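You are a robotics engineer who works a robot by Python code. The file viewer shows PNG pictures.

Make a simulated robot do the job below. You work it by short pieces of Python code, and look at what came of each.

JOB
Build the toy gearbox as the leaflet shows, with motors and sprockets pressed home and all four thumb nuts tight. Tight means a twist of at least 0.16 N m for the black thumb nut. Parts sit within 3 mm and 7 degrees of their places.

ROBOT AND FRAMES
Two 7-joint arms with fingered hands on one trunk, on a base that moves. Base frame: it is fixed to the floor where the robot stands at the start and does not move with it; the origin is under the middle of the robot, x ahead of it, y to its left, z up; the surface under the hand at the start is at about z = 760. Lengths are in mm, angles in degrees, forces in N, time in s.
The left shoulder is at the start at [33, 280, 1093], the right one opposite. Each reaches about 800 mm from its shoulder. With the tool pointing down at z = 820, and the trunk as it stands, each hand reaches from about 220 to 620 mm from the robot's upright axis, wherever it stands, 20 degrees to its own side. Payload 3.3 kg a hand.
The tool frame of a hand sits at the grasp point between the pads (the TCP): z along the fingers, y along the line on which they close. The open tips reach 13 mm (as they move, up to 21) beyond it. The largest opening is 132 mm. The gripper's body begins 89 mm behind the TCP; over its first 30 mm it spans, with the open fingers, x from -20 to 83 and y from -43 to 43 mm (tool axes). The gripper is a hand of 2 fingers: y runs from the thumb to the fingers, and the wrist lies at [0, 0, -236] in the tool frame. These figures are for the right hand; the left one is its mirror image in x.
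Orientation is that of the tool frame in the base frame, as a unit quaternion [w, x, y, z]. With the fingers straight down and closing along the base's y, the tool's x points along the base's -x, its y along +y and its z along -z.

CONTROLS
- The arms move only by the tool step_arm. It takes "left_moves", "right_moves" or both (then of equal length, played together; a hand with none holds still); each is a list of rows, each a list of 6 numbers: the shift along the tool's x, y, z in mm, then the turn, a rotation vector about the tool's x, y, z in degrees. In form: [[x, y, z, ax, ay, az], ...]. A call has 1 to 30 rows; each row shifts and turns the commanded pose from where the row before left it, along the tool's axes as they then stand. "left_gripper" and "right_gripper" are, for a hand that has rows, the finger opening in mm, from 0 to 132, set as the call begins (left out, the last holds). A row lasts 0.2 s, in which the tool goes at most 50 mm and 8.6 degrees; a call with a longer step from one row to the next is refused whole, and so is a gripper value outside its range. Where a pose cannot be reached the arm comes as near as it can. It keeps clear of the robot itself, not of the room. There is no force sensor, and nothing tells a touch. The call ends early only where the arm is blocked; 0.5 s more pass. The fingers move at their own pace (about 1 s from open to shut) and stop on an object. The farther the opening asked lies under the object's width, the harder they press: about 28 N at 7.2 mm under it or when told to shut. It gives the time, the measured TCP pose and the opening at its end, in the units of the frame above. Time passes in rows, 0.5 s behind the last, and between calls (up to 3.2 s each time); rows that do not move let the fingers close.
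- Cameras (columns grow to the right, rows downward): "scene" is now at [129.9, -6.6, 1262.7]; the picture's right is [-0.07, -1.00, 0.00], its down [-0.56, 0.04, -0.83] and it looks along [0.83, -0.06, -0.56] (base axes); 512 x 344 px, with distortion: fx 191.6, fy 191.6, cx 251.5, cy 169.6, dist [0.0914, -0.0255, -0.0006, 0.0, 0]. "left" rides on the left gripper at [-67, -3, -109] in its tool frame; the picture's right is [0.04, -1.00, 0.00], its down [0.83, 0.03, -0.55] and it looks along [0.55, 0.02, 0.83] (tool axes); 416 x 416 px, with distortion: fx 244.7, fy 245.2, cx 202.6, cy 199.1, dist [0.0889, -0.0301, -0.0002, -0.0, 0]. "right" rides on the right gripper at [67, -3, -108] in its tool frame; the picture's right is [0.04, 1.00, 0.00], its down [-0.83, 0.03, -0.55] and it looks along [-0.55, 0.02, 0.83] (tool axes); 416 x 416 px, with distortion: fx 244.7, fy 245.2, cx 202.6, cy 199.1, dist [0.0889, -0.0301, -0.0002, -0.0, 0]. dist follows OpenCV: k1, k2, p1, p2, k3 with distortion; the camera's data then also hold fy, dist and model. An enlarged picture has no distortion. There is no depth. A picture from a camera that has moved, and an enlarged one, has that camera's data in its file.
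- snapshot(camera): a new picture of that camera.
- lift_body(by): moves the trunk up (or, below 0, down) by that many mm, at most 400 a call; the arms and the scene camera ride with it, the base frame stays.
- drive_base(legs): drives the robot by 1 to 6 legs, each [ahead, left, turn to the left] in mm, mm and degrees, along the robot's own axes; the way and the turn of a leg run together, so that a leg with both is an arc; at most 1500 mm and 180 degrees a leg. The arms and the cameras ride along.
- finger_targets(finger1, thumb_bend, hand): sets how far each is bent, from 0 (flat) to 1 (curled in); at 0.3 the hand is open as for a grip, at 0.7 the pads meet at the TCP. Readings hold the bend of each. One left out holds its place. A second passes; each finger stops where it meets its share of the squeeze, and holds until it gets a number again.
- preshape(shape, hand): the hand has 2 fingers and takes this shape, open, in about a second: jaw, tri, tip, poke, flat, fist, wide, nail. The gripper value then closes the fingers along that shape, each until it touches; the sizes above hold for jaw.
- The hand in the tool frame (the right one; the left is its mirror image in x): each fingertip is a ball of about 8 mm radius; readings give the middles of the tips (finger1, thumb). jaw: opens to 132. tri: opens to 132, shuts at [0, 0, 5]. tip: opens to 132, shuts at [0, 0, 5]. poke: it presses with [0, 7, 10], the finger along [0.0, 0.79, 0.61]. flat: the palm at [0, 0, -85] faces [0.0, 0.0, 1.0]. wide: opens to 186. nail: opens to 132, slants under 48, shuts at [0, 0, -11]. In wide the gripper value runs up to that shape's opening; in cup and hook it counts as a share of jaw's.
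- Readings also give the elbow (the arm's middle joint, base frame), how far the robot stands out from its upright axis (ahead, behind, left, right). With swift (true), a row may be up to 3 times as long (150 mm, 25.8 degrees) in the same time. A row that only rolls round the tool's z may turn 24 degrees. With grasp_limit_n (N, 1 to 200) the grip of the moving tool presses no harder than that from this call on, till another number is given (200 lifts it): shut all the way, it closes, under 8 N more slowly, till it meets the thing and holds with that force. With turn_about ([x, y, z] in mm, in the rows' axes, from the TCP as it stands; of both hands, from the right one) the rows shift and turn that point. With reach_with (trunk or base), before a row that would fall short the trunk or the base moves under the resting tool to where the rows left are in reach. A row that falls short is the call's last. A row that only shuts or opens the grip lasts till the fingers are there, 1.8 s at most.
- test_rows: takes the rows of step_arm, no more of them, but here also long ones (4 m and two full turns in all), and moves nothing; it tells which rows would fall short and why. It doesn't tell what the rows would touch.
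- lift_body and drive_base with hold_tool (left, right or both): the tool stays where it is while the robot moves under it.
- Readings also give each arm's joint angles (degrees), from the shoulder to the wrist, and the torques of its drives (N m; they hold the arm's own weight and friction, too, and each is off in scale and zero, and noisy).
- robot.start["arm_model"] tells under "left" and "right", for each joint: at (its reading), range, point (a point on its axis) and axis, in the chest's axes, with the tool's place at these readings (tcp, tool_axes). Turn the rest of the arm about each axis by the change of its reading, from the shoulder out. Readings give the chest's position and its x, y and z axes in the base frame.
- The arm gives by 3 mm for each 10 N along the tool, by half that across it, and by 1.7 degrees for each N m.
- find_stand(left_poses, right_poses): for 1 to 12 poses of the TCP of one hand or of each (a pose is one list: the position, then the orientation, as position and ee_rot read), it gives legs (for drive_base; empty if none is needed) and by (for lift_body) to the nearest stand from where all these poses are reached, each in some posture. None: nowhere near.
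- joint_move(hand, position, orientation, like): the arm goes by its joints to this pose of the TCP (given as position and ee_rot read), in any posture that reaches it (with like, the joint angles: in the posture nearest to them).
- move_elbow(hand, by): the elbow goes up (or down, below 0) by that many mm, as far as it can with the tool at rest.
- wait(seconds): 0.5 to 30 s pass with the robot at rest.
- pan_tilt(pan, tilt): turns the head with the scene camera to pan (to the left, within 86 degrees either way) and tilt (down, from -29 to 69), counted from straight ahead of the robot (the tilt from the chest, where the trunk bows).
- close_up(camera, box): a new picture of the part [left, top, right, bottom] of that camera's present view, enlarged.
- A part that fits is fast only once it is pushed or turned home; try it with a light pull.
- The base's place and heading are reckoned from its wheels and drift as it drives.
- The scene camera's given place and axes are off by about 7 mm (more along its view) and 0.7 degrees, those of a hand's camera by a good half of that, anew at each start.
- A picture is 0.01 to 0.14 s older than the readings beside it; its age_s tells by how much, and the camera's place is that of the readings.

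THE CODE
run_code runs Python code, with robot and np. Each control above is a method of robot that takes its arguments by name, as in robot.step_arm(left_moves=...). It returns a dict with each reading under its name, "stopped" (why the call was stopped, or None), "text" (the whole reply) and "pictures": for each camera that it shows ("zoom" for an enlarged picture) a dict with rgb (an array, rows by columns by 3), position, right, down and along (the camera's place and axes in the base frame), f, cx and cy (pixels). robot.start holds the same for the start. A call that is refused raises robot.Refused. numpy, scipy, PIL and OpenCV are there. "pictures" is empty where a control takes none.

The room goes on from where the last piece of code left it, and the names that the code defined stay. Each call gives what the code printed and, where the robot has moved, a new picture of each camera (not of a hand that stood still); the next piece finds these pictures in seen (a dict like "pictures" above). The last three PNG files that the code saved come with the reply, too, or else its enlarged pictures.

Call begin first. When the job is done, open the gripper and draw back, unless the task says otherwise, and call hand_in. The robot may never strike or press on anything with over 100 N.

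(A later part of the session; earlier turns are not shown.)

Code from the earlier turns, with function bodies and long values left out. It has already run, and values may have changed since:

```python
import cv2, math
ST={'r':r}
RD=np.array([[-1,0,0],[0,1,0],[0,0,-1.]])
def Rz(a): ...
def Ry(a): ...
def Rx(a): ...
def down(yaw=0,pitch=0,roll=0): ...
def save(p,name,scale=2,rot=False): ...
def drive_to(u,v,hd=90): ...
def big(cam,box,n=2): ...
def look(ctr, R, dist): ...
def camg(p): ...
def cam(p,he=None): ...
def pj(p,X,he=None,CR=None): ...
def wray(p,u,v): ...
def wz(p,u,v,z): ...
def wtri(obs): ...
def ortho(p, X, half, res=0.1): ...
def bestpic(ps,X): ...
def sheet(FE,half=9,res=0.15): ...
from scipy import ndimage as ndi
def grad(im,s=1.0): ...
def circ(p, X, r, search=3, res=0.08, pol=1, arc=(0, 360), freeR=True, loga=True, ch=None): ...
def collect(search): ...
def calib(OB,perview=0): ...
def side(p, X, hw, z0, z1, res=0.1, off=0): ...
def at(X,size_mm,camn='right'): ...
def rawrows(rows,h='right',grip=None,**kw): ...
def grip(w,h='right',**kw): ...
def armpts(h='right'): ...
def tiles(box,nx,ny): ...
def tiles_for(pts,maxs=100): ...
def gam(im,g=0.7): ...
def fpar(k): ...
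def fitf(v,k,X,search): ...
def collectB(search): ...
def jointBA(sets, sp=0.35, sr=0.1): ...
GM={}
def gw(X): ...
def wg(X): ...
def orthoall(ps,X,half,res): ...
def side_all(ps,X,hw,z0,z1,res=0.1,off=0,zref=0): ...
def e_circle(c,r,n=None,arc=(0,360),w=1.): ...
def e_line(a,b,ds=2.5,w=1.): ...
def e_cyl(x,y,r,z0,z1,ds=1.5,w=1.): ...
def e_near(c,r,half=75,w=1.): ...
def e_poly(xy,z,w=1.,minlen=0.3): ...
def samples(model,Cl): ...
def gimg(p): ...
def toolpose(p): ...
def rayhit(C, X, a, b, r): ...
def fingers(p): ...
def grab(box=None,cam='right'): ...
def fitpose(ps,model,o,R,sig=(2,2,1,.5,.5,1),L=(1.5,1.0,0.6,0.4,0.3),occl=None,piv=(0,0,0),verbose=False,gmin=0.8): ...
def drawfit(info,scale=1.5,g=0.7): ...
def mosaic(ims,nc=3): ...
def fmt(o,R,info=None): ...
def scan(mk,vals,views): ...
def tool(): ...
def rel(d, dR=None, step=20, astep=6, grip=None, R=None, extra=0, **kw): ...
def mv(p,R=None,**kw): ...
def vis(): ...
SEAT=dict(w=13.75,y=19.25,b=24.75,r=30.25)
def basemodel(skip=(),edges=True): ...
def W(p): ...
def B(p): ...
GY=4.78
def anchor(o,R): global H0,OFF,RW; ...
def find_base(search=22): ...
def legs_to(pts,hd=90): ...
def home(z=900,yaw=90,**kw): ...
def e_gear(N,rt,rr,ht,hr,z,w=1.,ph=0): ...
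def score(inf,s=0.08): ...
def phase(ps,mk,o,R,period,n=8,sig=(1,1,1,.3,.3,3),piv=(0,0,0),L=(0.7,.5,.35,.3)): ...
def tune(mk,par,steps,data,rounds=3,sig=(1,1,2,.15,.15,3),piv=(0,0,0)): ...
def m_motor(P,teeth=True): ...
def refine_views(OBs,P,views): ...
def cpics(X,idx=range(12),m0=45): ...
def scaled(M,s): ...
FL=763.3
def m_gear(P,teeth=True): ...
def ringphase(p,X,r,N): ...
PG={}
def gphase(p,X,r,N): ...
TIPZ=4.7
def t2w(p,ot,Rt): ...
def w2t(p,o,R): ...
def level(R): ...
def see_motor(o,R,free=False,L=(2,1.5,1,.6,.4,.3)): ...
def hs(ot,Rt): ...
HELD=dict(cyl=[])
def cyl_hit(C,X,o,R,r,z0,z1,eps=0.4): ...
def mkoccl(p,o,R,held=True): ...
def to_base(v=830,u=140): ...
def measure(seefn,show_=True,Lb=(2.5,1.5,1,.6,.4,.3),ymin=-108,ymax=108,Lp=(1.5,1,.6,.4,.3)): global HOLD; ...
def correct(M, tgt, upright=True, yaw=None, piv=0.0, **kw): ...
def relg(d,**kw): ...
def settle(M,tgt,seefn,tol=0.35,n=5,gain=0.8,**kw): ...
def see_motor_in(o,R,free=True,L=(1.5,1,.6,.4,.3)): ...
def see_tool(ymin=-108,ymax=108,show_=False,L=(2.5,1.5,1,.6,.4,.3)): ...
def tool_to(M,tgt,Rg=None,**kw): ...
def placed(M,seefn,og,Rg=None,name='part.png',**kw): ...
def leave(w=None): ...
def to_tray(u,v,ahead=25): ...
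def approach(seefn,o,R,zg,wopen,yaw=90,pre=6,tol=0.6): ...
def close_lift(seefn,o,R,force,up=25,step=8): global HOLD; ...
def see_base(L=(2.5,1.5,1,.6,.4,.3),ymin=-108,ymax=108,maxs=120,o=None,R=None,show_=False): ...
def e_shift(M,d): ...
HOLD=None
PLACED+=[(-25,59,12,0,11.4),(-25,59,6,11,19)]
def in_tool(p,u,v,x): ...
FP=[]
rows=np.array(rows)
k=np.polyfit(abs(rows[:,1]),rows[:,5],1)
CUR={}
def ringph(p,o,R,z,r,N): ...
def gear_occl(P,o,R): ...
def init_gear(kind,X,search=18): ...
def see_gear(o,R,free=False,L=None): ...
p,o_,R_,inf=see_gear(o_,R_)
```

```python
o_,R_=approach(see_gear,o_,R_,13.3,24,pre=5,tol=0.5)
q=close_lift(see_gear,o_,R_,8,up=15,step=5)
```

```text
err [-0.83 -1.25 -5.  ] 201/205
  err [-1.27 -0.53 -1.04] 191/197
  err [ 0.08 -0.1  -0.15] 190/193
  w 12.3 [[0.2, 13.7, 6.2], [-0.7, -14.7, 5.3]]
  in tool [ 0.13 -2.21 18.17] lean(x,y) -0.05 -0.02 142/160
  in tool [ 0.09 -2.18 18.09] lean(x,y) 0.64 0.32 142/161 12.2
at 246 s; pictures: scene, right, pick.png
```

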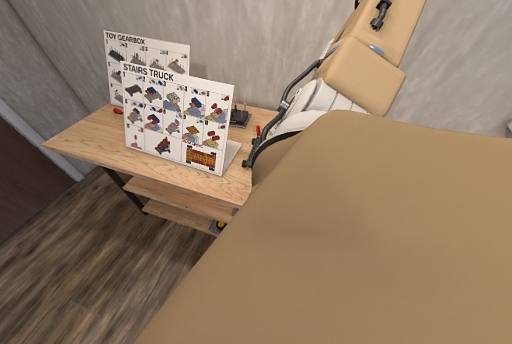

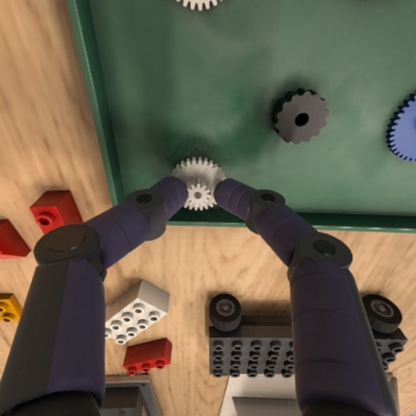

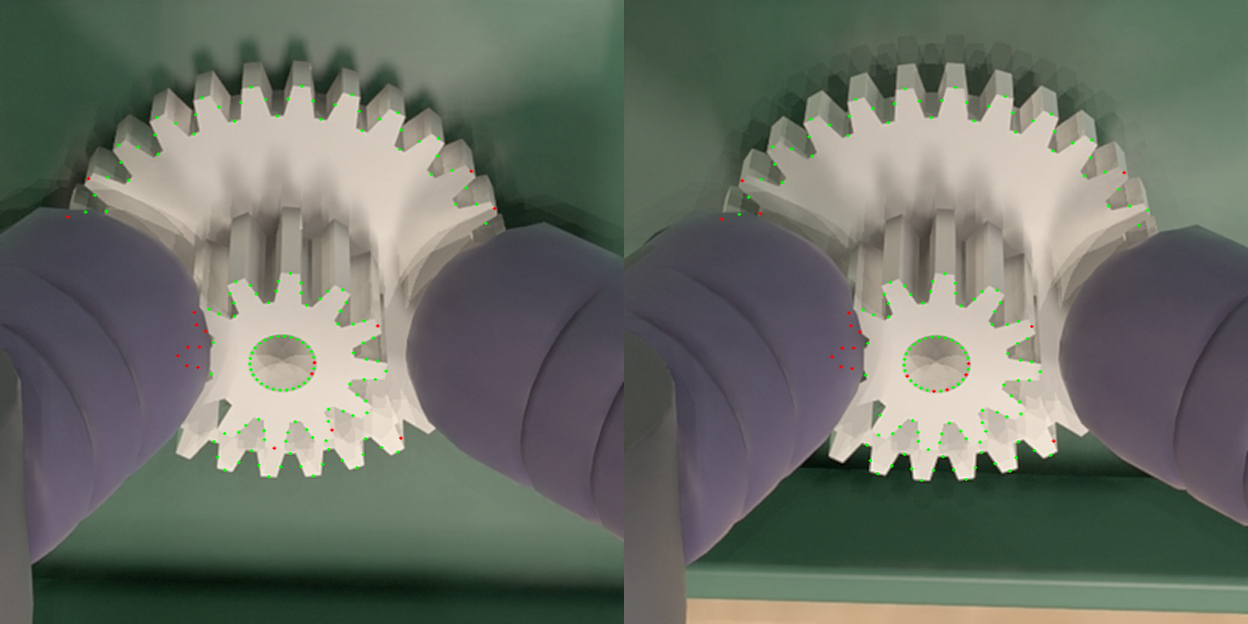

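```python
def wrap(a,per): return (a+per/2)%per-per/2
def yawof(R): return float(np.degrees(np.arctan2(R[1,0],R[0,0])))
PIN={'mF':(10,9.0),'mN':(10,-0.2)}
def mesh_turn(M,drv):
    N1,a1=PIN[drv]; N2=CUR['P']['N']; a2=90-wrap(a1+180/N1-270,360/N1)*N1/N2
    hand=wrap(yawof(M['tRg']@RD.T)-90,360)
    return wrap(a2-yawof(M['Rg'])+hand,360/N2)-hand
def over_pin(key,drv,seefn=None):
    seefn=seefn or see_gear; T_=GM[key]
    mv(gw([T_[0],T_[1],T_[2]+22+HOLD[0][2]]),down(90+GY)); M=measure(seefn,show_=False)
    correct(M,T_+[0,0,9],yaw=mesh_turn(M,drv),step=8); M=measure(seefn,show_=False,ymin=T_[1]-90)
    correct(M,T_+[0,0,3],yaw=mesh_turn(M,drv),step=4); M=measure(seefn,show_=False,ymin=T_[1]-90)
    M=settle(M,T_+[0,0,1.3],seefn,tol=0.5,ymin=T_[1]-90); print('mesh err',mesh_turn(M,drv))
    return M
HELD['cyl']=[(16.2,0,4),(7,4,13)]
rel([0,0,70]); to_base()
M=over_pin('wF','mF')
```

```text
rob (array([136.47, 840.1 ]), np.float64(89.67005229089276))
o [822.27 894.19 788.15] yaw 4.69 tilt(x,y) -0.05 0.00 n 566/769 rms 0.068 sd [0.03 0.04 0.09 0.03 0.04 0.02]
anchor shift [ 1.77  0.49 -0.95] -0.09
(array([134.79, 838.49]), np.float64(89.7640428126283))
right p [815.32 846.26 901.65] yaw,pitch,roll [89.92  0.11 -0.04] w 12.2 j [23.2, 136.2, -87.5, 101.4, -27.1, 32.4, -13.7] elb [ 637.  794. 1334.] t 250.8
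part [28.14 39.85 69.27] lean [-0.61 -0.8 ] yaw 2.8 | tcp [25.9  39.94 87.35] | hold [ 0.1  -2.19 18.08] | fit 547/611 145/161 db [-2.07  0.5   0.4 ] w 12.2
part [24.5  39.11 54.52] lean [-0.07  0.03] yaw 2.7 | tcp [22.44 39.45 72.62] | hold [ 0.11 -2.2  18.08] | fit 508/574 146/161 db [-0.   -0.1   0.73] w 12.2
part [25.1  39.15 48.94] lean [0.03 0.09] yaw 3.2 | tcp [23.07 39.49 67.04] | hold [ 0.1  -2.19 18.09] | fit 545/605 143/161 db [-0.62 -0.73  0.69] w 12.2
part [24.44 39.34 47.54] lean [0.11 0.13] yaw 3.0 | tcp [22.44 39.7  65.63] | hold [ 0.11 -2.19 18.08] | fit 586/643 144/161 db [-0.8  0.5  0.7] w 12.2
part [24.96 39.01 47.79] lean [0.08 0.14] yaw 3.0 | tcp [22.94 39.37 65.88] | hold [ 0.11 -2.19 18.08] | fit 554/623 143/161 db [-0.9   0.54  0.77] w 12.2
mesh err 0.015352915436736225
at 256 s; pictures: scene, right, left, base.png, part.png
```

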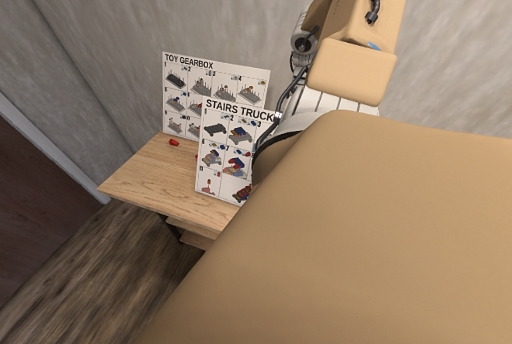

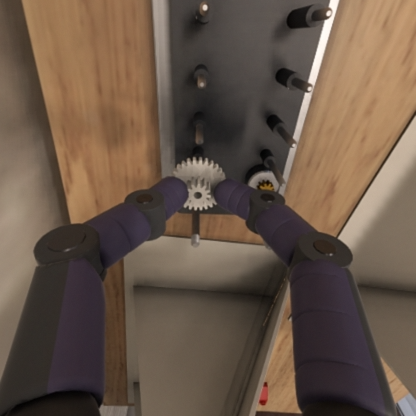

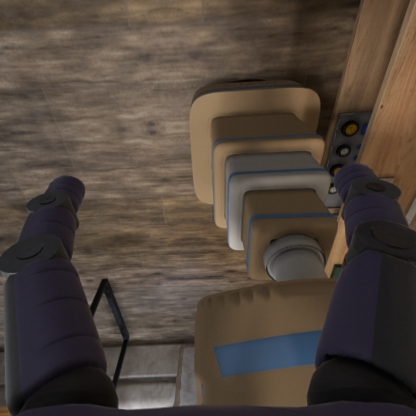

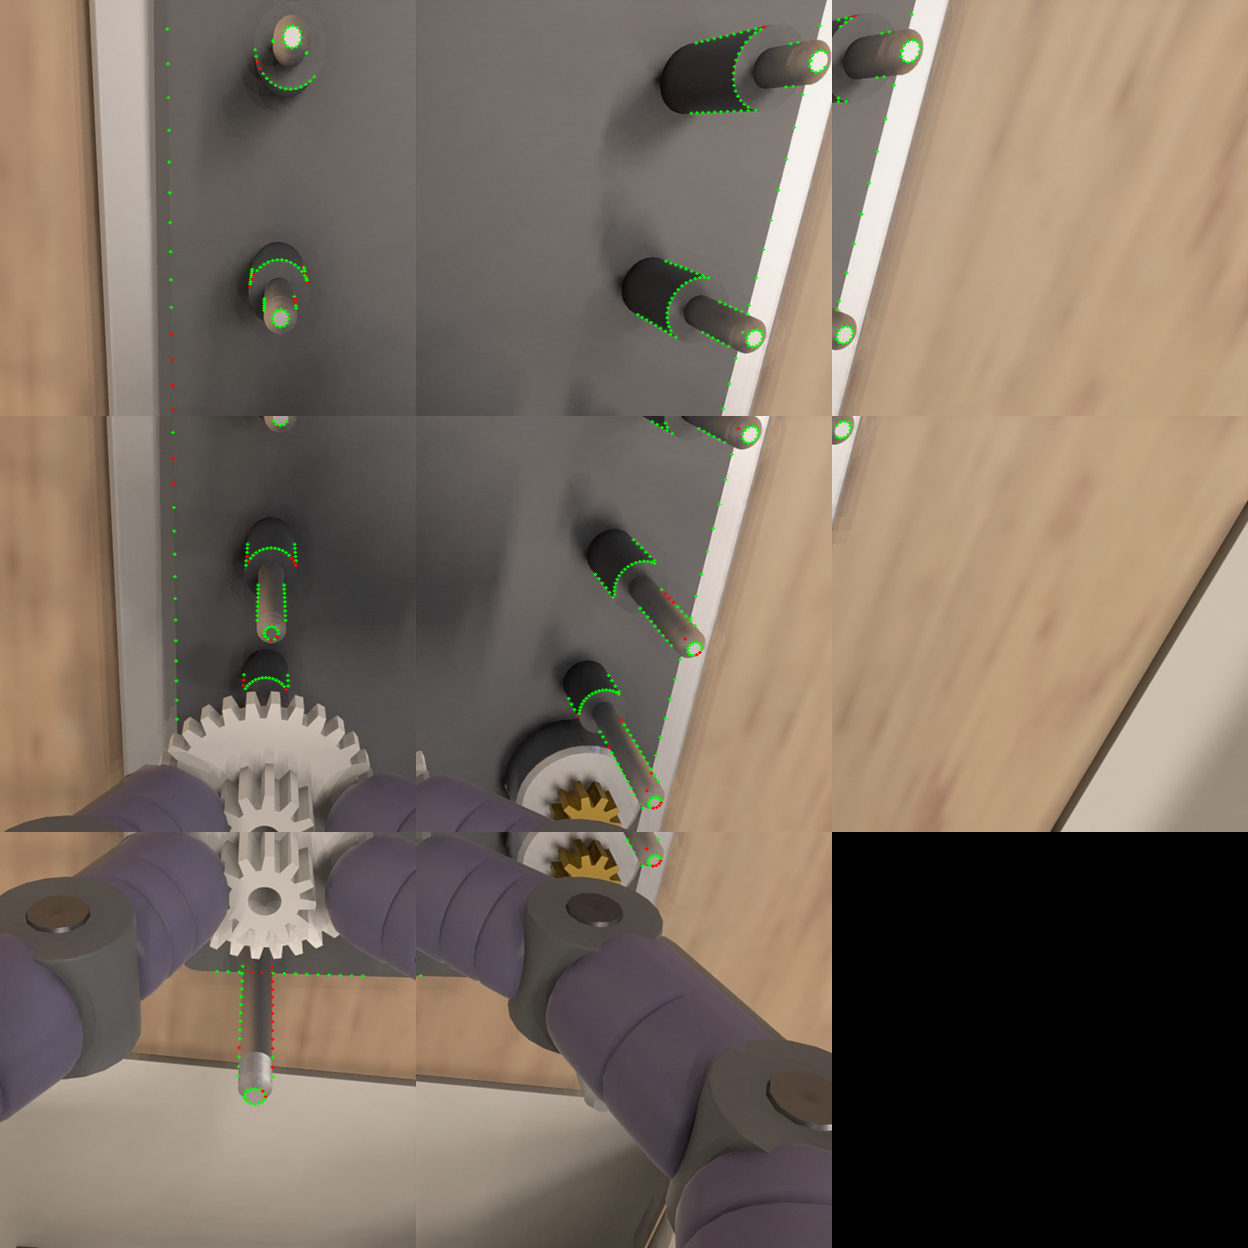

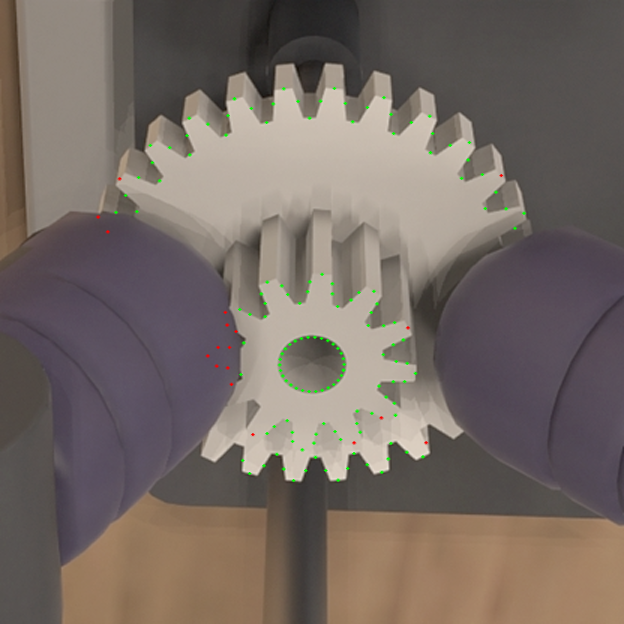

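```python
def descend(M,tgtxy,zs,seefn=None,ymin=-60,gain=0.5):
    seefn=seefn or see_gear
    for z in zs:
        h0=HOLD[0].copy(); e=np.array(tgtxy)-M['og'][:2]
        relg([gain*e[0],gain*e[1],z-M['og'][2]],step=2.5 if M['og'][2]>42 else 5); M=measure(seefn,ymin=ymin,show_=(z==zs[-1]))
        if np.degrees(np.linalg.norm(M['Rg'][:2,2]))>3.5 or abs(HOLD[0][2]-h0[2])>1 or M['og'][2]-z>1.8 or M['ip']['inl']<.5*M['ip']['n']:
            print('HALT'); save(drawfit(M['ip'],1.5)[0],'part.png',1); return M,False
    return M,True
M,ok=descend(M,[25,39],(43.5,38,30,22))
```

```text
part [24.53 39.03 43.18] lean [0.03 0.05] yaw 3.0 | tcp [22.51 39.41 61.22] | hold [ 0.14 -2.2  18.02] | fit 572/625 145/161 db [0.02 0.62 0.92] w 12.2
part [25.18 39.46 38.44] lean [-0.16 -0.38] yaw 3.0 | tcp [23.32 39.73 56.52] | hold [ 0.03 -2.05 18.06] | fit 577/626 147/164 db [-0.94  0.43  0.82] w 12.0
part [25.18 39.4  30.44] lean [-0.48 -0.02] yaw 1.8 | tcp [23.61 39.4  48.36] | hold [-0.24 -1.76 17.91] | fit 617/681 147/164 db [ 0.25 -0.29  0.88] w 12.6
part [25.17 39.36 21.72] lean [-0.52  0.12] yaw 1.7 | tcp [23.54 39.38 39.65] | hold [-0.22 -1.83 17.91] | fit 630/694 124/161 db [-0.89  0.91 -0.03] w 12.6
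at 259 s; pictures: scene, right, base.png, part.png
```

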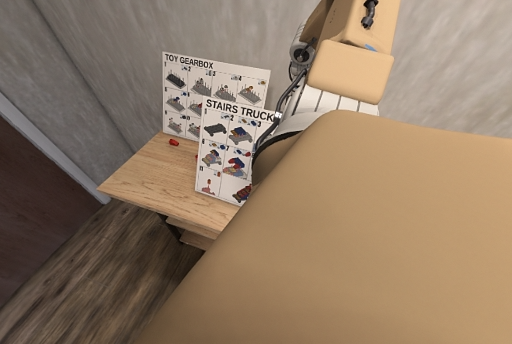

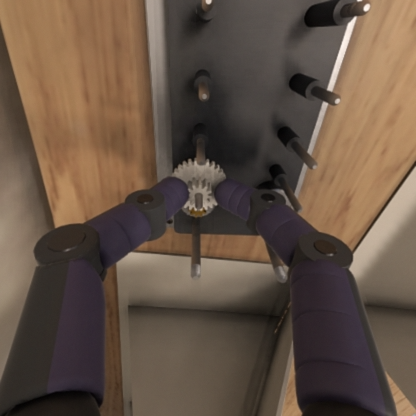

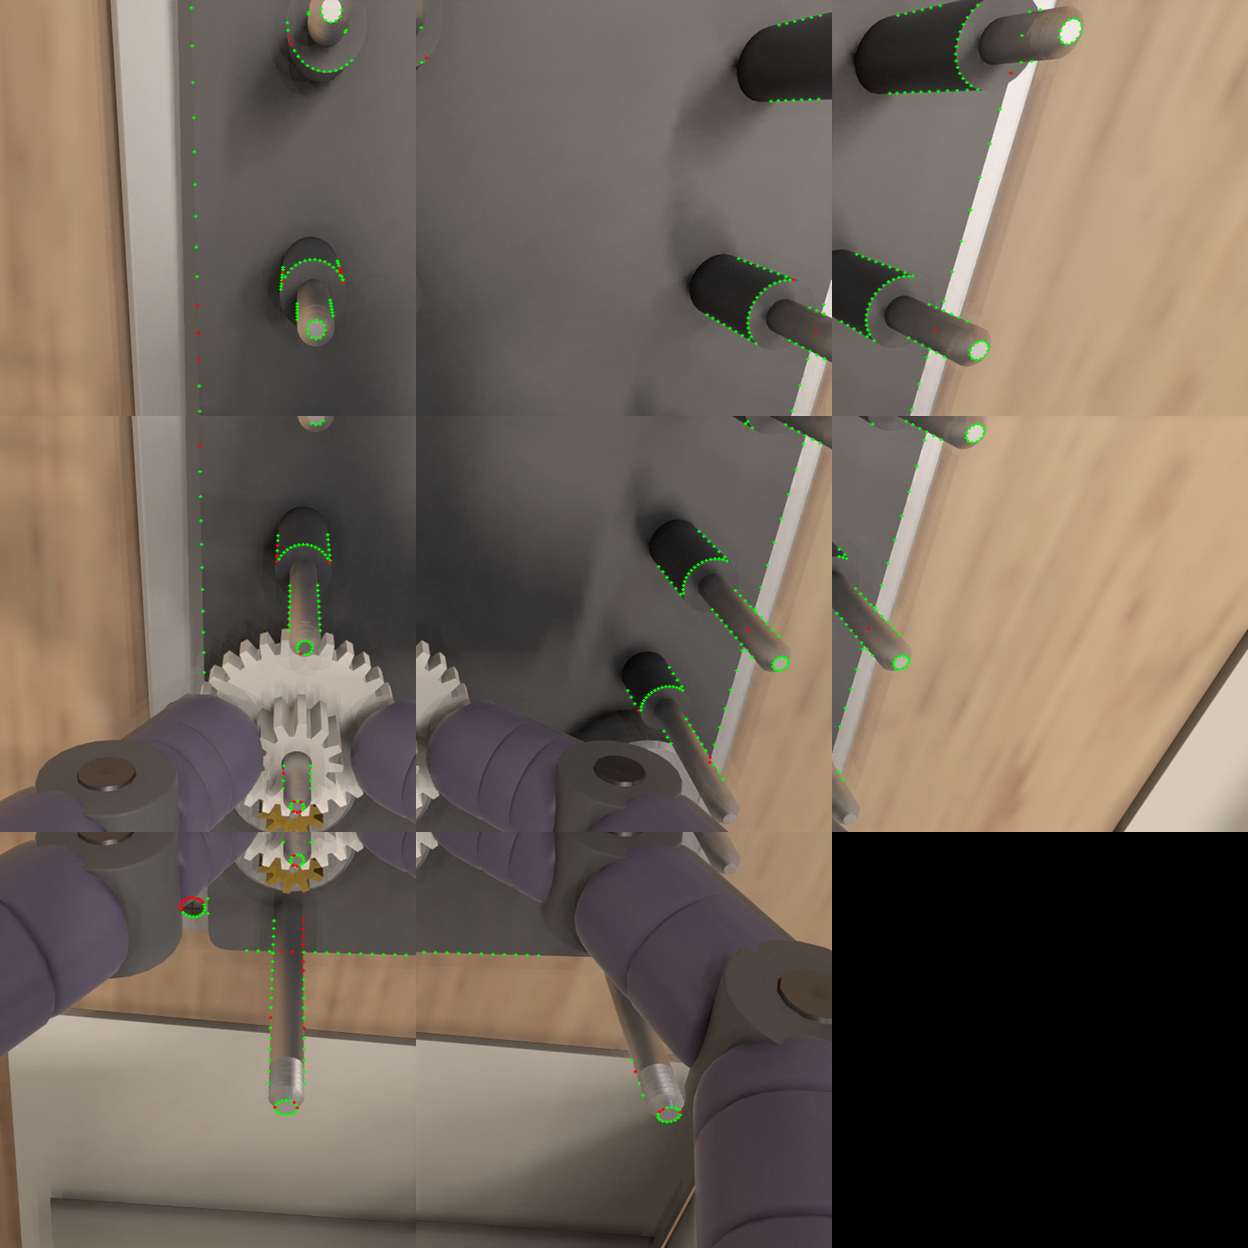

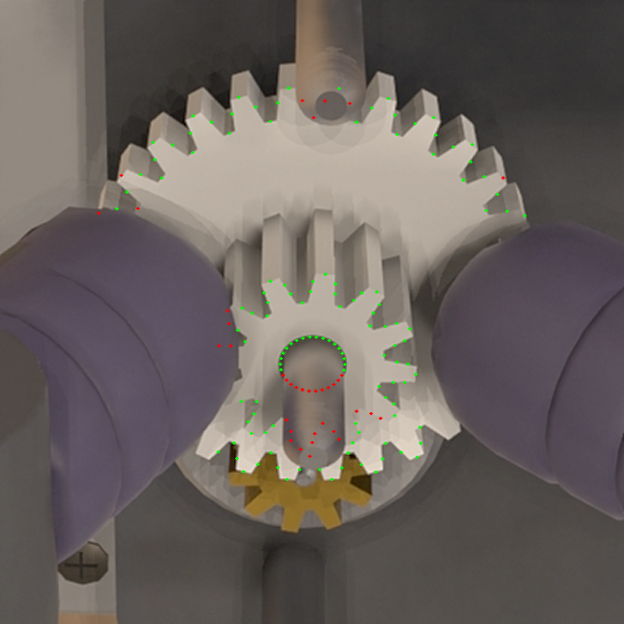

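```python
correct(M,[25,39.1,20.5],upright=False,yaw=mesh_turn(M,'mF')); M=measure(see_gear,ymin=-60,show_=False)
M,ok=descend(M,[25,39.1],(15.5,))
def release(M,key,w=22,up=22):
    global HOLD
    grip(w); HOLD=None; relg([0,0,up],step=8)
    M2=see_tool(-60); og,Rg=placed(M2,see_gear,[GM[key][0],GM[key][1],SEAT[key[0]]],level(M['Rg']),free=True)
    return M2,og,Rg
if ok: M2,og,Rg=release(M,'wF')
```

```text
part [25.14 39.4  20.28] lean [-0.52  0.03] yaw 2.5 | tcp [23.59 39.13 38.23] | hold [-0.41 -1.79 17.93] | fit 660/729 125/163 db [-1.25 -0.13  0.78] w 12.6
part [24.89 39.36 15.8 ] lean [-0.42  0.07] yaw 2.4 | tcp [23.16 39.09 33.77] | hold [-0.43 -1.97 17.94] | fit 654/734 118/160 db [0.56 0.1  2.14] w 12.7
placed [24.9  39.62 12.89] lean [-0.05  0.06] yaw 1.2 fit 187/222 | tcp [23.22 37.49 55.68] base 650/754
at 262 s; pictures: scene, right, base.png, part.png
```

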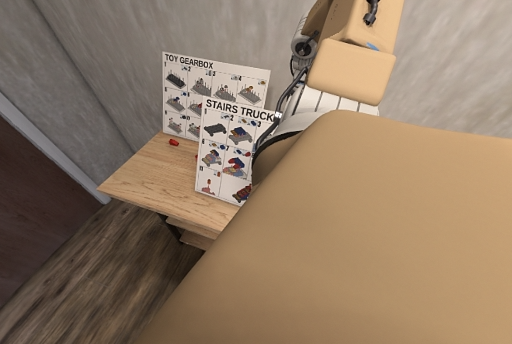

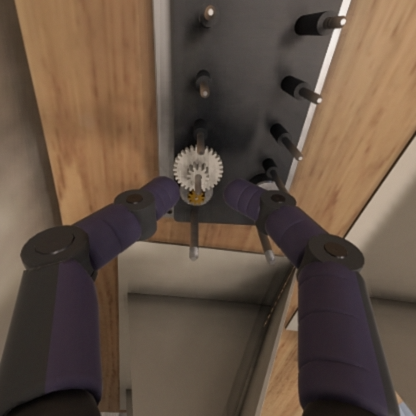

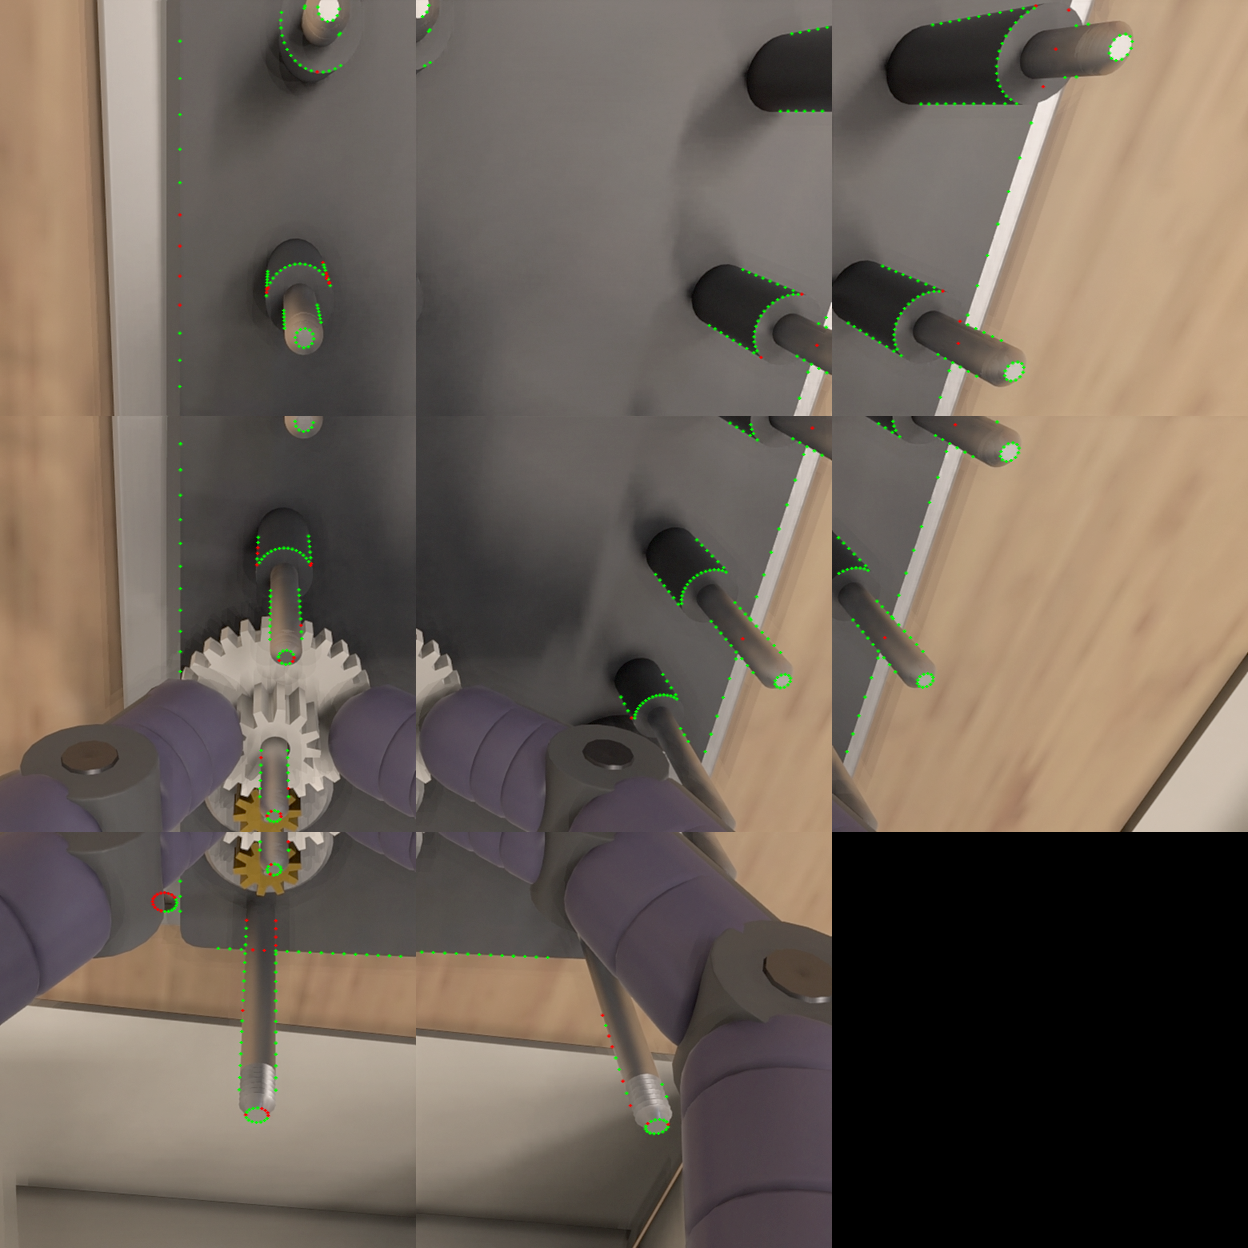

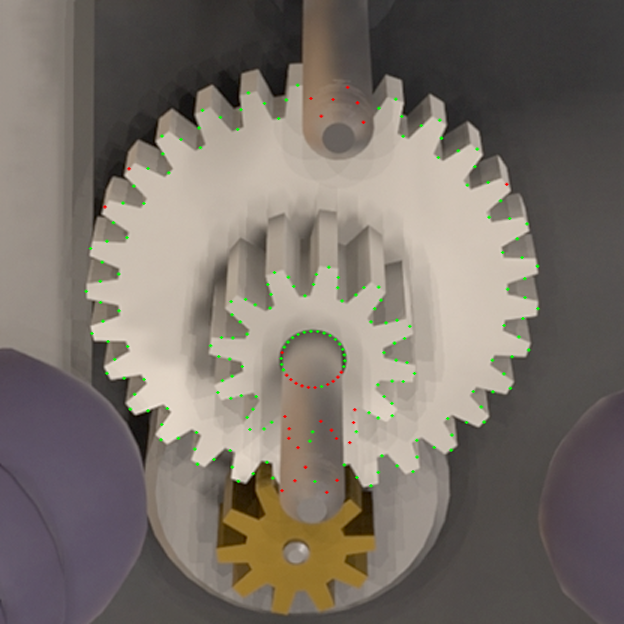

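```python
for k in 'wybr':
    PG[k]['ad']-=0.09; PG[k]['de']+=0.08
def note_placed(key,Rg):
    P=CUR['P']; x,y=GM[key][:2]; s=SEAT[key[0]]
    PLACED.append((x,y,P['N']/2+1.2,s,s+4)); PLACED.append((x,y,6 if P.get('red') else 7,s+4,s+P['zt']))
    PIN[key]=(12,yawof(Rg)+P['ph']); GEARS[key]=(dict(P),Rg)
GEARS={}
note_placed('wF',Rg)
def fetch_gear(kind,X,zg=13.6,force=8):
    c=to_tray(*X); o,R=init_gear(kind,X)
    mv(o+[0,0,45 if kind!='r' else 55],down(90),grip=24)
    p,o,R,inf=see_gear(o,R); print(fmt(o,R,inf),inf['sc']); assert inf['sc']>.4
    o,R=approach(see_gear,o,R,zg,24,pre=4,tol=0.6)
    q=close_lift(see_gear,o,R,force,up=15,step=5)
    P=CUR['P']; HELD['cyl']=[(P['N']/2+1.2,0,4),(7,4,P['zt'])]
    assert q>.55 and abs(HOLD[0][2]-zg-TIPZ)<2.5,'pick failed'
leave(22)
fetch_gear('w',(726,403))
```

```text
rob (array([ 55.81, 380.99]), np.float64(90.06404281262832))
right p [725.91 405.94 897.45] yaw,pitch,roll [90.17 -0.    0.  ] w 22.3 j [24.1, 136.2, -86.8, 103.1, -28.3, 30.8, -12.9] elb [ 557.  347. 1333.] t 268.2
found [727.13 407.91 776.2 ] 2.27 1.0
o [726.94 407.8  764.27] yaw -2.35 tilt(x,y) 0.00 0.01 n 219/222 rms 0.050 sd [0.03 0.17 0.34 0.11 0.11 0.16] 0.8304390999568922
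  err [ 0.75  1.04 -3.73] 190/191
  err [ 0.29 -0.2  -0.35] 186/189
  w 8.7 [[0.0, 9.4, 5.2], [-0.7, -13.1, 3.4]]
  in tool [-0.46 -1.15 18.73] lean(x,y) -0.08 -0.54 105/122
  in tool [-0.79 -3.27 18.77] lean(x,y) -0.26 10.87 26/68 0.0
Traceback (most recent call last):
  File "code71", line 19, in <module>
    fetch_gear('w',(726,403))
    ~~~~~~~~~~^^^^^^^^^^^^^^^
  File "code71", line 17, in fetch_gear
    assert q>.55 and abs(HOLD[0][2]-zg-TIPZ)<2.5,'pick failed'
           ^^^^^^^^^^^^^^^^^^^^^^^^^^^^^^^^^^^^^
AssertionError: pick failed
at 274 s; pictures: scene, right, left, pick.png
```

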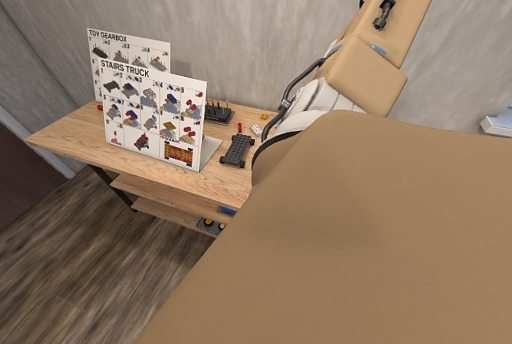

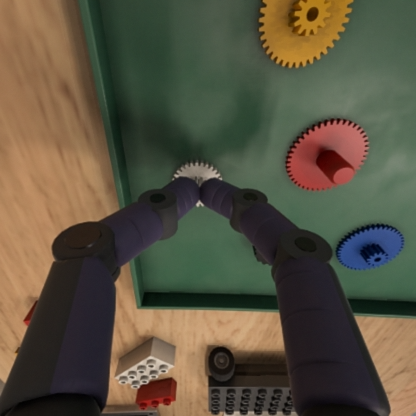

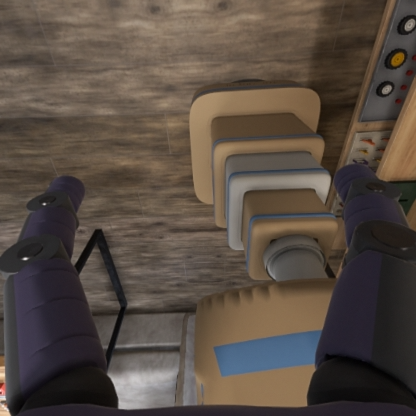

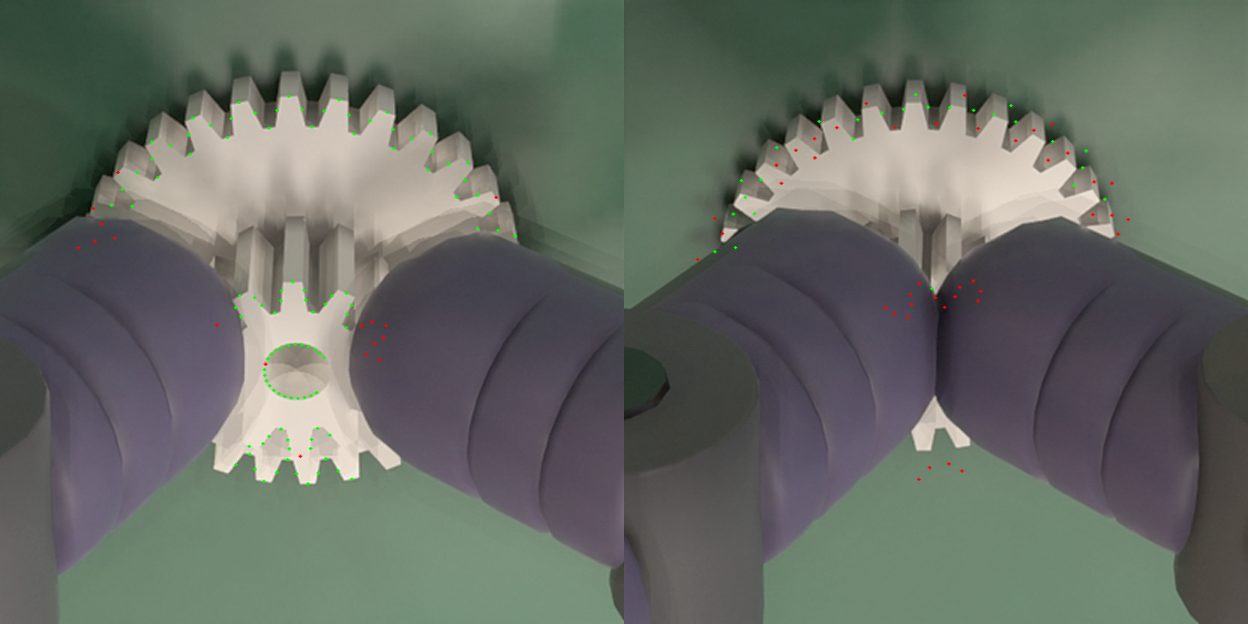

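```python
HOLD=None
grip(40)
o_,R_=init_gear('w',[726,407],search=8)
p,o_,R_,inf=see_gear(o_,R_); print(fmt(o_,R_,inf),inf['sc'])
o_,R_=approach(see_gear,o_,R_,15.8-TIPZ,38,pre=5,tol=0.6)
print(ST['r']['right_fingertips'],ST['r']['right_joint torques'])
q=close_lift(see_gear,o_,R_,6,up=12,step=4)
```

```text
found [722.88 398.75 776.2 ] 2.45 0.47
o [723.18 398.58 764.92] yaw -5.20 tilt(x,y) -0.00 -0.00 n 25/222 rms 0.055 sd [0.1  0.56 1.12 0.12 0.12 0.55] 0.08856967066196346
  err [ 0.23  0.83 -7.53] 26/222
  err [-1.28 -0.84  0.09] 30/222
  err [-0.14 -0.42  0.7 ] 30/222
  err [-0.06  0.48 -0.45] 30/222
[[0.1, 27.3, 4.4], [0.0, -28.3, 5.1]] [-2.83, 9.84, 1.92, -0.13, -0.21, -0.1, 0.11]
  w 22.0 [[-0.7, 19.4, 5.2], [-0.8, -18.9, 4.2]]
  in tool [-0.94 -1.12 16.43] lean(x,y) 3.56 2.40 38/186
  in tool [-1.87 -1.59 16.67] lean(x,y) 8.76 6.03 12/79 0.0
at 280 s; pictures: scene, right, pick.png
```

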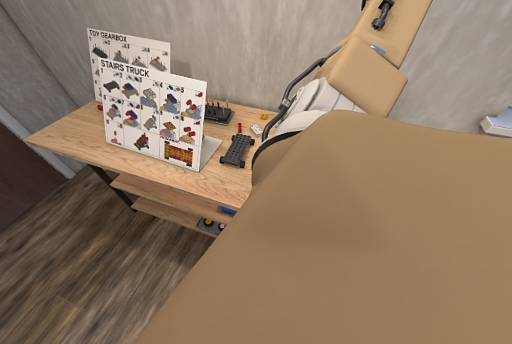

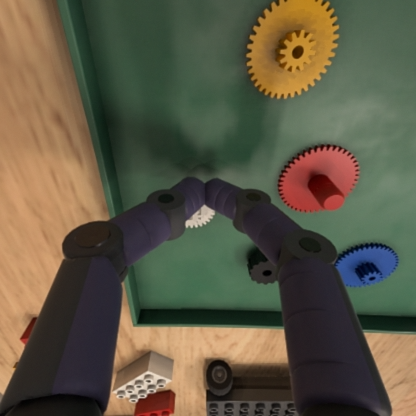

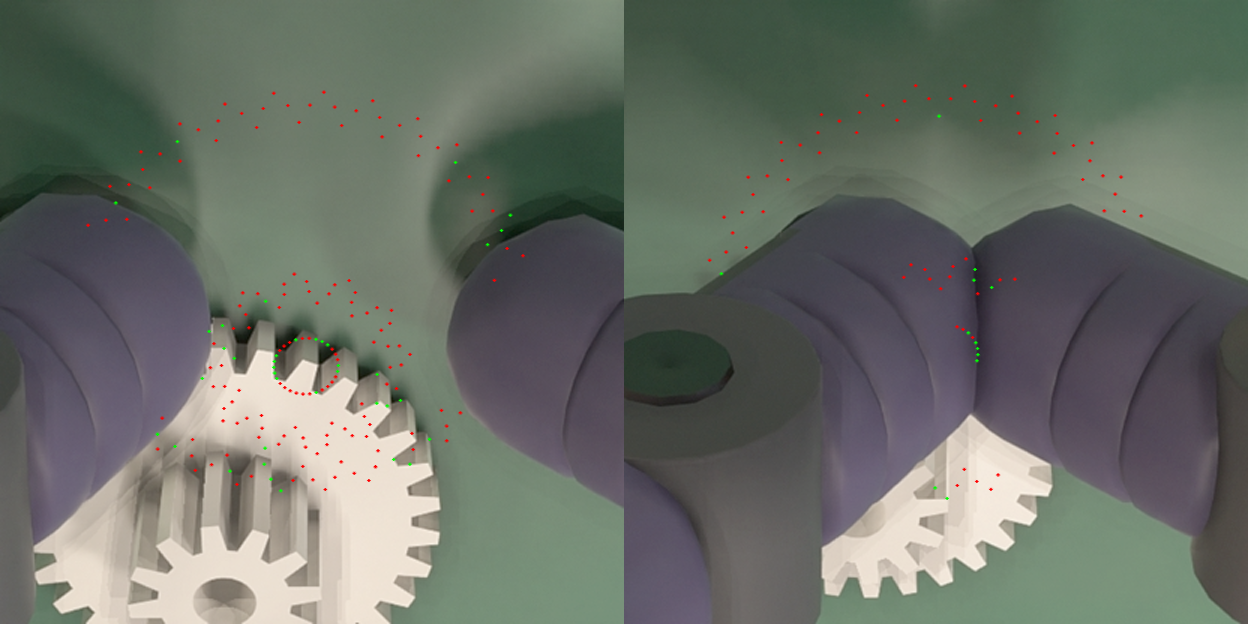

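```python
HOLD=None
from scipy.signal import fftconvolve
def find_teeth(p,X,N,r,search,res=0.15,wid=0.7):
    half=r+search+2; im,ok=ortho(p,X,half,res); f=np.log(im.astype(np.float32)+20); n=im.shape[0]//2
    m=int((r+2*wid)/res); a=np.arange(-m,m+1)*res; xx,yy=np.meshgrid(a,-a); rr=np.hypot(xx,yy)
    K=np.exp(-((rr-r)/wid)**2)*np.exp(1j*N*np.arctan2(yy,xx)); K/=abs(K).sum()
    S=np.sqrt(sum(abs(fftconvolve(f[...,i]*ok,K[::-1,::-1],'same'))**2 for i in range(3)))
    k=int(search/res); sub=S[n-k:n+k+1,n-k:n+k+1]; iy,ix=np.unravel_index(sub.argmax(),sub.shape)
    return np.array([X[0]+(ix-k)*res,X[1]-(iy-k)*res,X[2]]),float(sub.max()),float(np.median(sub))
def init_gear(kind,X,search=18):
    P=dict(PG[kind]); X=np.array([X[0],X[1],FL+4]); p=at(X,2*search+P['N']+8)
    Xo,s,med=find_teeth(p,X,P['N'],P['N']/2,search)
    print('found',Xo,round(s,3),round(med,3)); CUR['P']=P; CUR['new']=True
    assert s>5*med,'gear not found'
    return Xo-[0,0,4],np.eye(3)
def approach(seefn,o,R,zg,wopen,yaw=90,pre=6,tol=0.6):
    tp,tR=tool()
    rel(o+[0,0,zg+TIPZ+pre]-tp,down(yaw)@tR.T,R=tR,step=10,grip=wopen)
    for i in range(4):
        p,o,R,inf=seefn(o,R,False); tp,tR=toolpose(p); e=o+[0,0,zg+TIPZ]-tp
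        print('  err',e,f"{inf['inl']}/{inf['n']}")
        if inf['inl']<0.55*inf['n']:
            save(drawfit(inf,1.5)[0],'part.png',1); raise Exception('poor part fit')
        if np.linalg.norm(e[:2])<tol and abs(e[2])<0.5: break
        if i<3: rel(e*(1 if i==0 else .8),step=5)
    return o,R
rel([0,5,20],grip=40,extra=3)
o_,R_=init_gear('w',[728,412])
mv(o_+[0,0,42],down(90))
p,o_,R_,inf=see_gear(o_,R_); print(fmt(o_,R_,inf),inf['sc']); assert inf['sc']>.5
o_,R_=approach(see_gear,o_,R_,15.8-TIPZ,38,pre=5,tol=0.6)
print(ST['r']['right_fingertips'],ST['r']['right_joint torques'])
q=close_lift(see_gear,o_,R_,6,up=12,step=4)
```

```text
found [728.3 418.3 767.3] 0.38 0.015
o [728.52 417.95 763.65] yaw -2.80 tilt(x,y) 0.03 -0.00 n 222/222 rms 0.050 sd [0.03 0.17 0.33 0.11 0.11 0.16] 0.8371605186463357
  err [-1.46  0.19 -5.66] 221/222
  err [ 0.12 -0.61  0.22] 220/222
  err [ 0.02 -0.25 -0.18] 220/222
[[-0.3, 27.1, 5.1], [0.3, -27.6, 5.6]] [-1.9, 11.31, 2.17, -0.39, -0.03, -0.11, 0.06]
  w 11.8 [[-0.4, 17.9, 6.0], [0.3, -11.8, 4.9]]
  in tool [ 0.25  1.31 17.13] lean(x,y) 0.06 -0.44 150/163
  in tool [ 0.09  0.32 17.04] lean(x,y) 0.99 -0.20 150/168 13.9
at 286 s; pictures: scene, right, pick.png
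```

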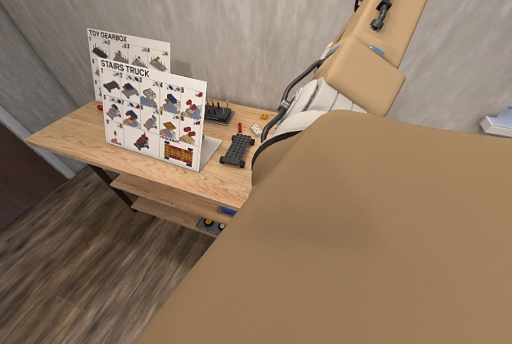

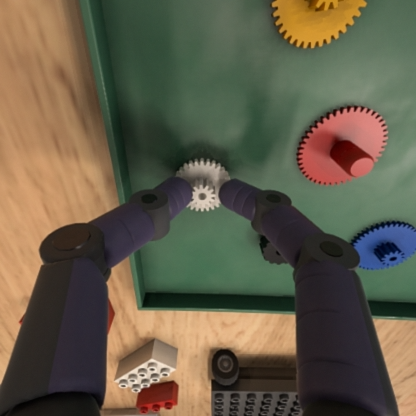

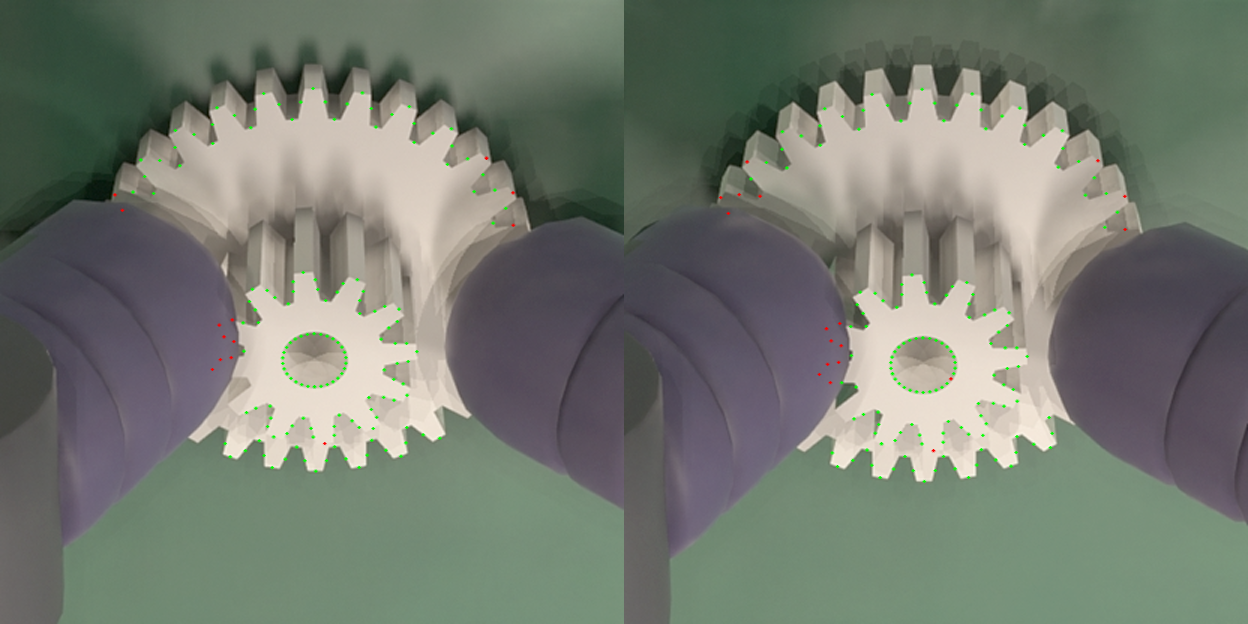

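```python
HELD['cyl']=[(16.2,0,4),(7,4,13)]
def put_gear(key,drv,zrel=2.0):
    global M
    rel([0,0,70]); to_base()
    M=over_pin(key,drv); xy=GM[key][:2]; s=SEAT[key[0]]; top=GM[key][2]
    e=np.linalg.norm(M['og'][:2]-xy); assert e<0.7,e
    zs=[z for z in (top-3,top-9,top-17) if z>s+10.5]+[s+8.5]
    M,ok=descend(M,xy,zs,ymin=xy[1]-90)
    if not ok: return
    t=mesh_turn(M,drv)
    if abs(t)>0.7: correct(M,np.r_[xy,s+8.3],upright=False,yaw=t); M=measure(see_gear,ymin=xy[1]-90,show_=False)
    M,ok=descend(M,xy,(s+zrel,),ymin=xy[1]-90)
    if not ok: return
    w=ST['r']['right_grip_width']
    M2,og,Rg=release(M,key,w=w+12)
    note_placed(key,Rg); return M2
M2=put_gear('wN','mN',3)
```

```text
rob (array([138.52, 830.58]), np.float64(90.06404281262832))
o [822.25 897.82 788.91] yaw 4.95 tilt(x,y) -0.00 0.04 n 512/762 rms 0.069 sd [0.03 0.04 0.1  0.04 0.04 0.02]
anchor shift [ 1.75  4.12 -0.19] 0.17
(array([136.57, 828.51]), np.float64(89.89239895975913))
right p [811.57 835.15 898.64] yaw,pitch,roll [89.85  0.02 -0.26] w 13.9 j [24.3, 136.6, -88.6, 102.1, -27.2, 31.6, -14.1] elb [ 637.  785. 1332.] t 291.9
part [-26.14  39.73  68.57] lean [ 0.16 -1.12] yaw -3.8 | tcp [-25.88  39.8   85.69] | hold [ 0.08  0.25 17.12] | fit 576/739 150/168 db [-0.1   0.93  0.54] w 13.9
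part [-24.19  38.75  55.  ] lean [0.06 0.05] yaw -5.8 | tcp [-23.96  39.18  72.06] | hold [ 0.11  0.24 17.06] | fit 497/582 152/168 db [-0.27  0.21  1.11] w 13.9
part [-24.94  39.65  48.9 ] lean [0.12 0.09] yaw -6.3 | tcp [-24.7   40.08  65.96] | hold [ 0.09  0.24 17.07] | fit 487/580 152/168 db [-0.42 -0.79  0.78] w 13.9
part [-24.61  39.27  48.24] lean [0.13 0.1 ] yaw -6.3 | tcp [-24.36  39.7   65.31] | hold [ 0.1   0.25 17.08] | fit 495/589 152/168 db [-0.7  -0.56  1.  ] w 13.9
mesh err 0.33543931958544704
part [-25.18  39.07  43.18] lean [0.05 0.05] yaw -6.3 | tcp [-24.92  39.52  60.23] | hold [ 0.1   0.25 17.06] | fit 504/593 151/168 db [-0.15  0.26  0.94] w 13.9
part [-24.88  39.06  37.47] lean [-0.21 -0.14] yaw -6.3 | tcp [-24.69  39.42  54.54] | hold [ 0.03  0.19 17.07] | fit 540/625 154/168 db [-1.25 -0.63  1.21] w 13.8
part [-25.05  39.07  29.14] lean [-0.35  0.09] yaw -6.4 | tcp [-24.85  39.35  46.24] | hold [-0.04  0.2  17.11] | fit 547/635 140/164 db [-0.24  0.69  0.49] w 13.8
part [-25.1   39.71  21.56] lean [-0.28 -0.15] yaw -6.4 | tcp [-24.93  40.11  38.59] | hold [ 0.06  0.17 17.04] | fit 587/683 128/167 db [-0.77  0.15  1.48] w 13.8
part [-25.04  39.69  16.88] lean [-0.4   0.01] yaw -6.5 | tcp [-24.85  40.14  33.89] | hold [ 0.11  0.19 17.01] | fit 616/738 119/162 db [0.53 0.57 1.11] w 13.8
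placed [-25.04  39.41  13.3 ] lean [0.01 0.  ] yaw -14.7 fit 184/222 | tcp [-25.13  39.52  55.24] base 562/698
at 302 s; pictures: scene, right, left, base.png, part.png
```

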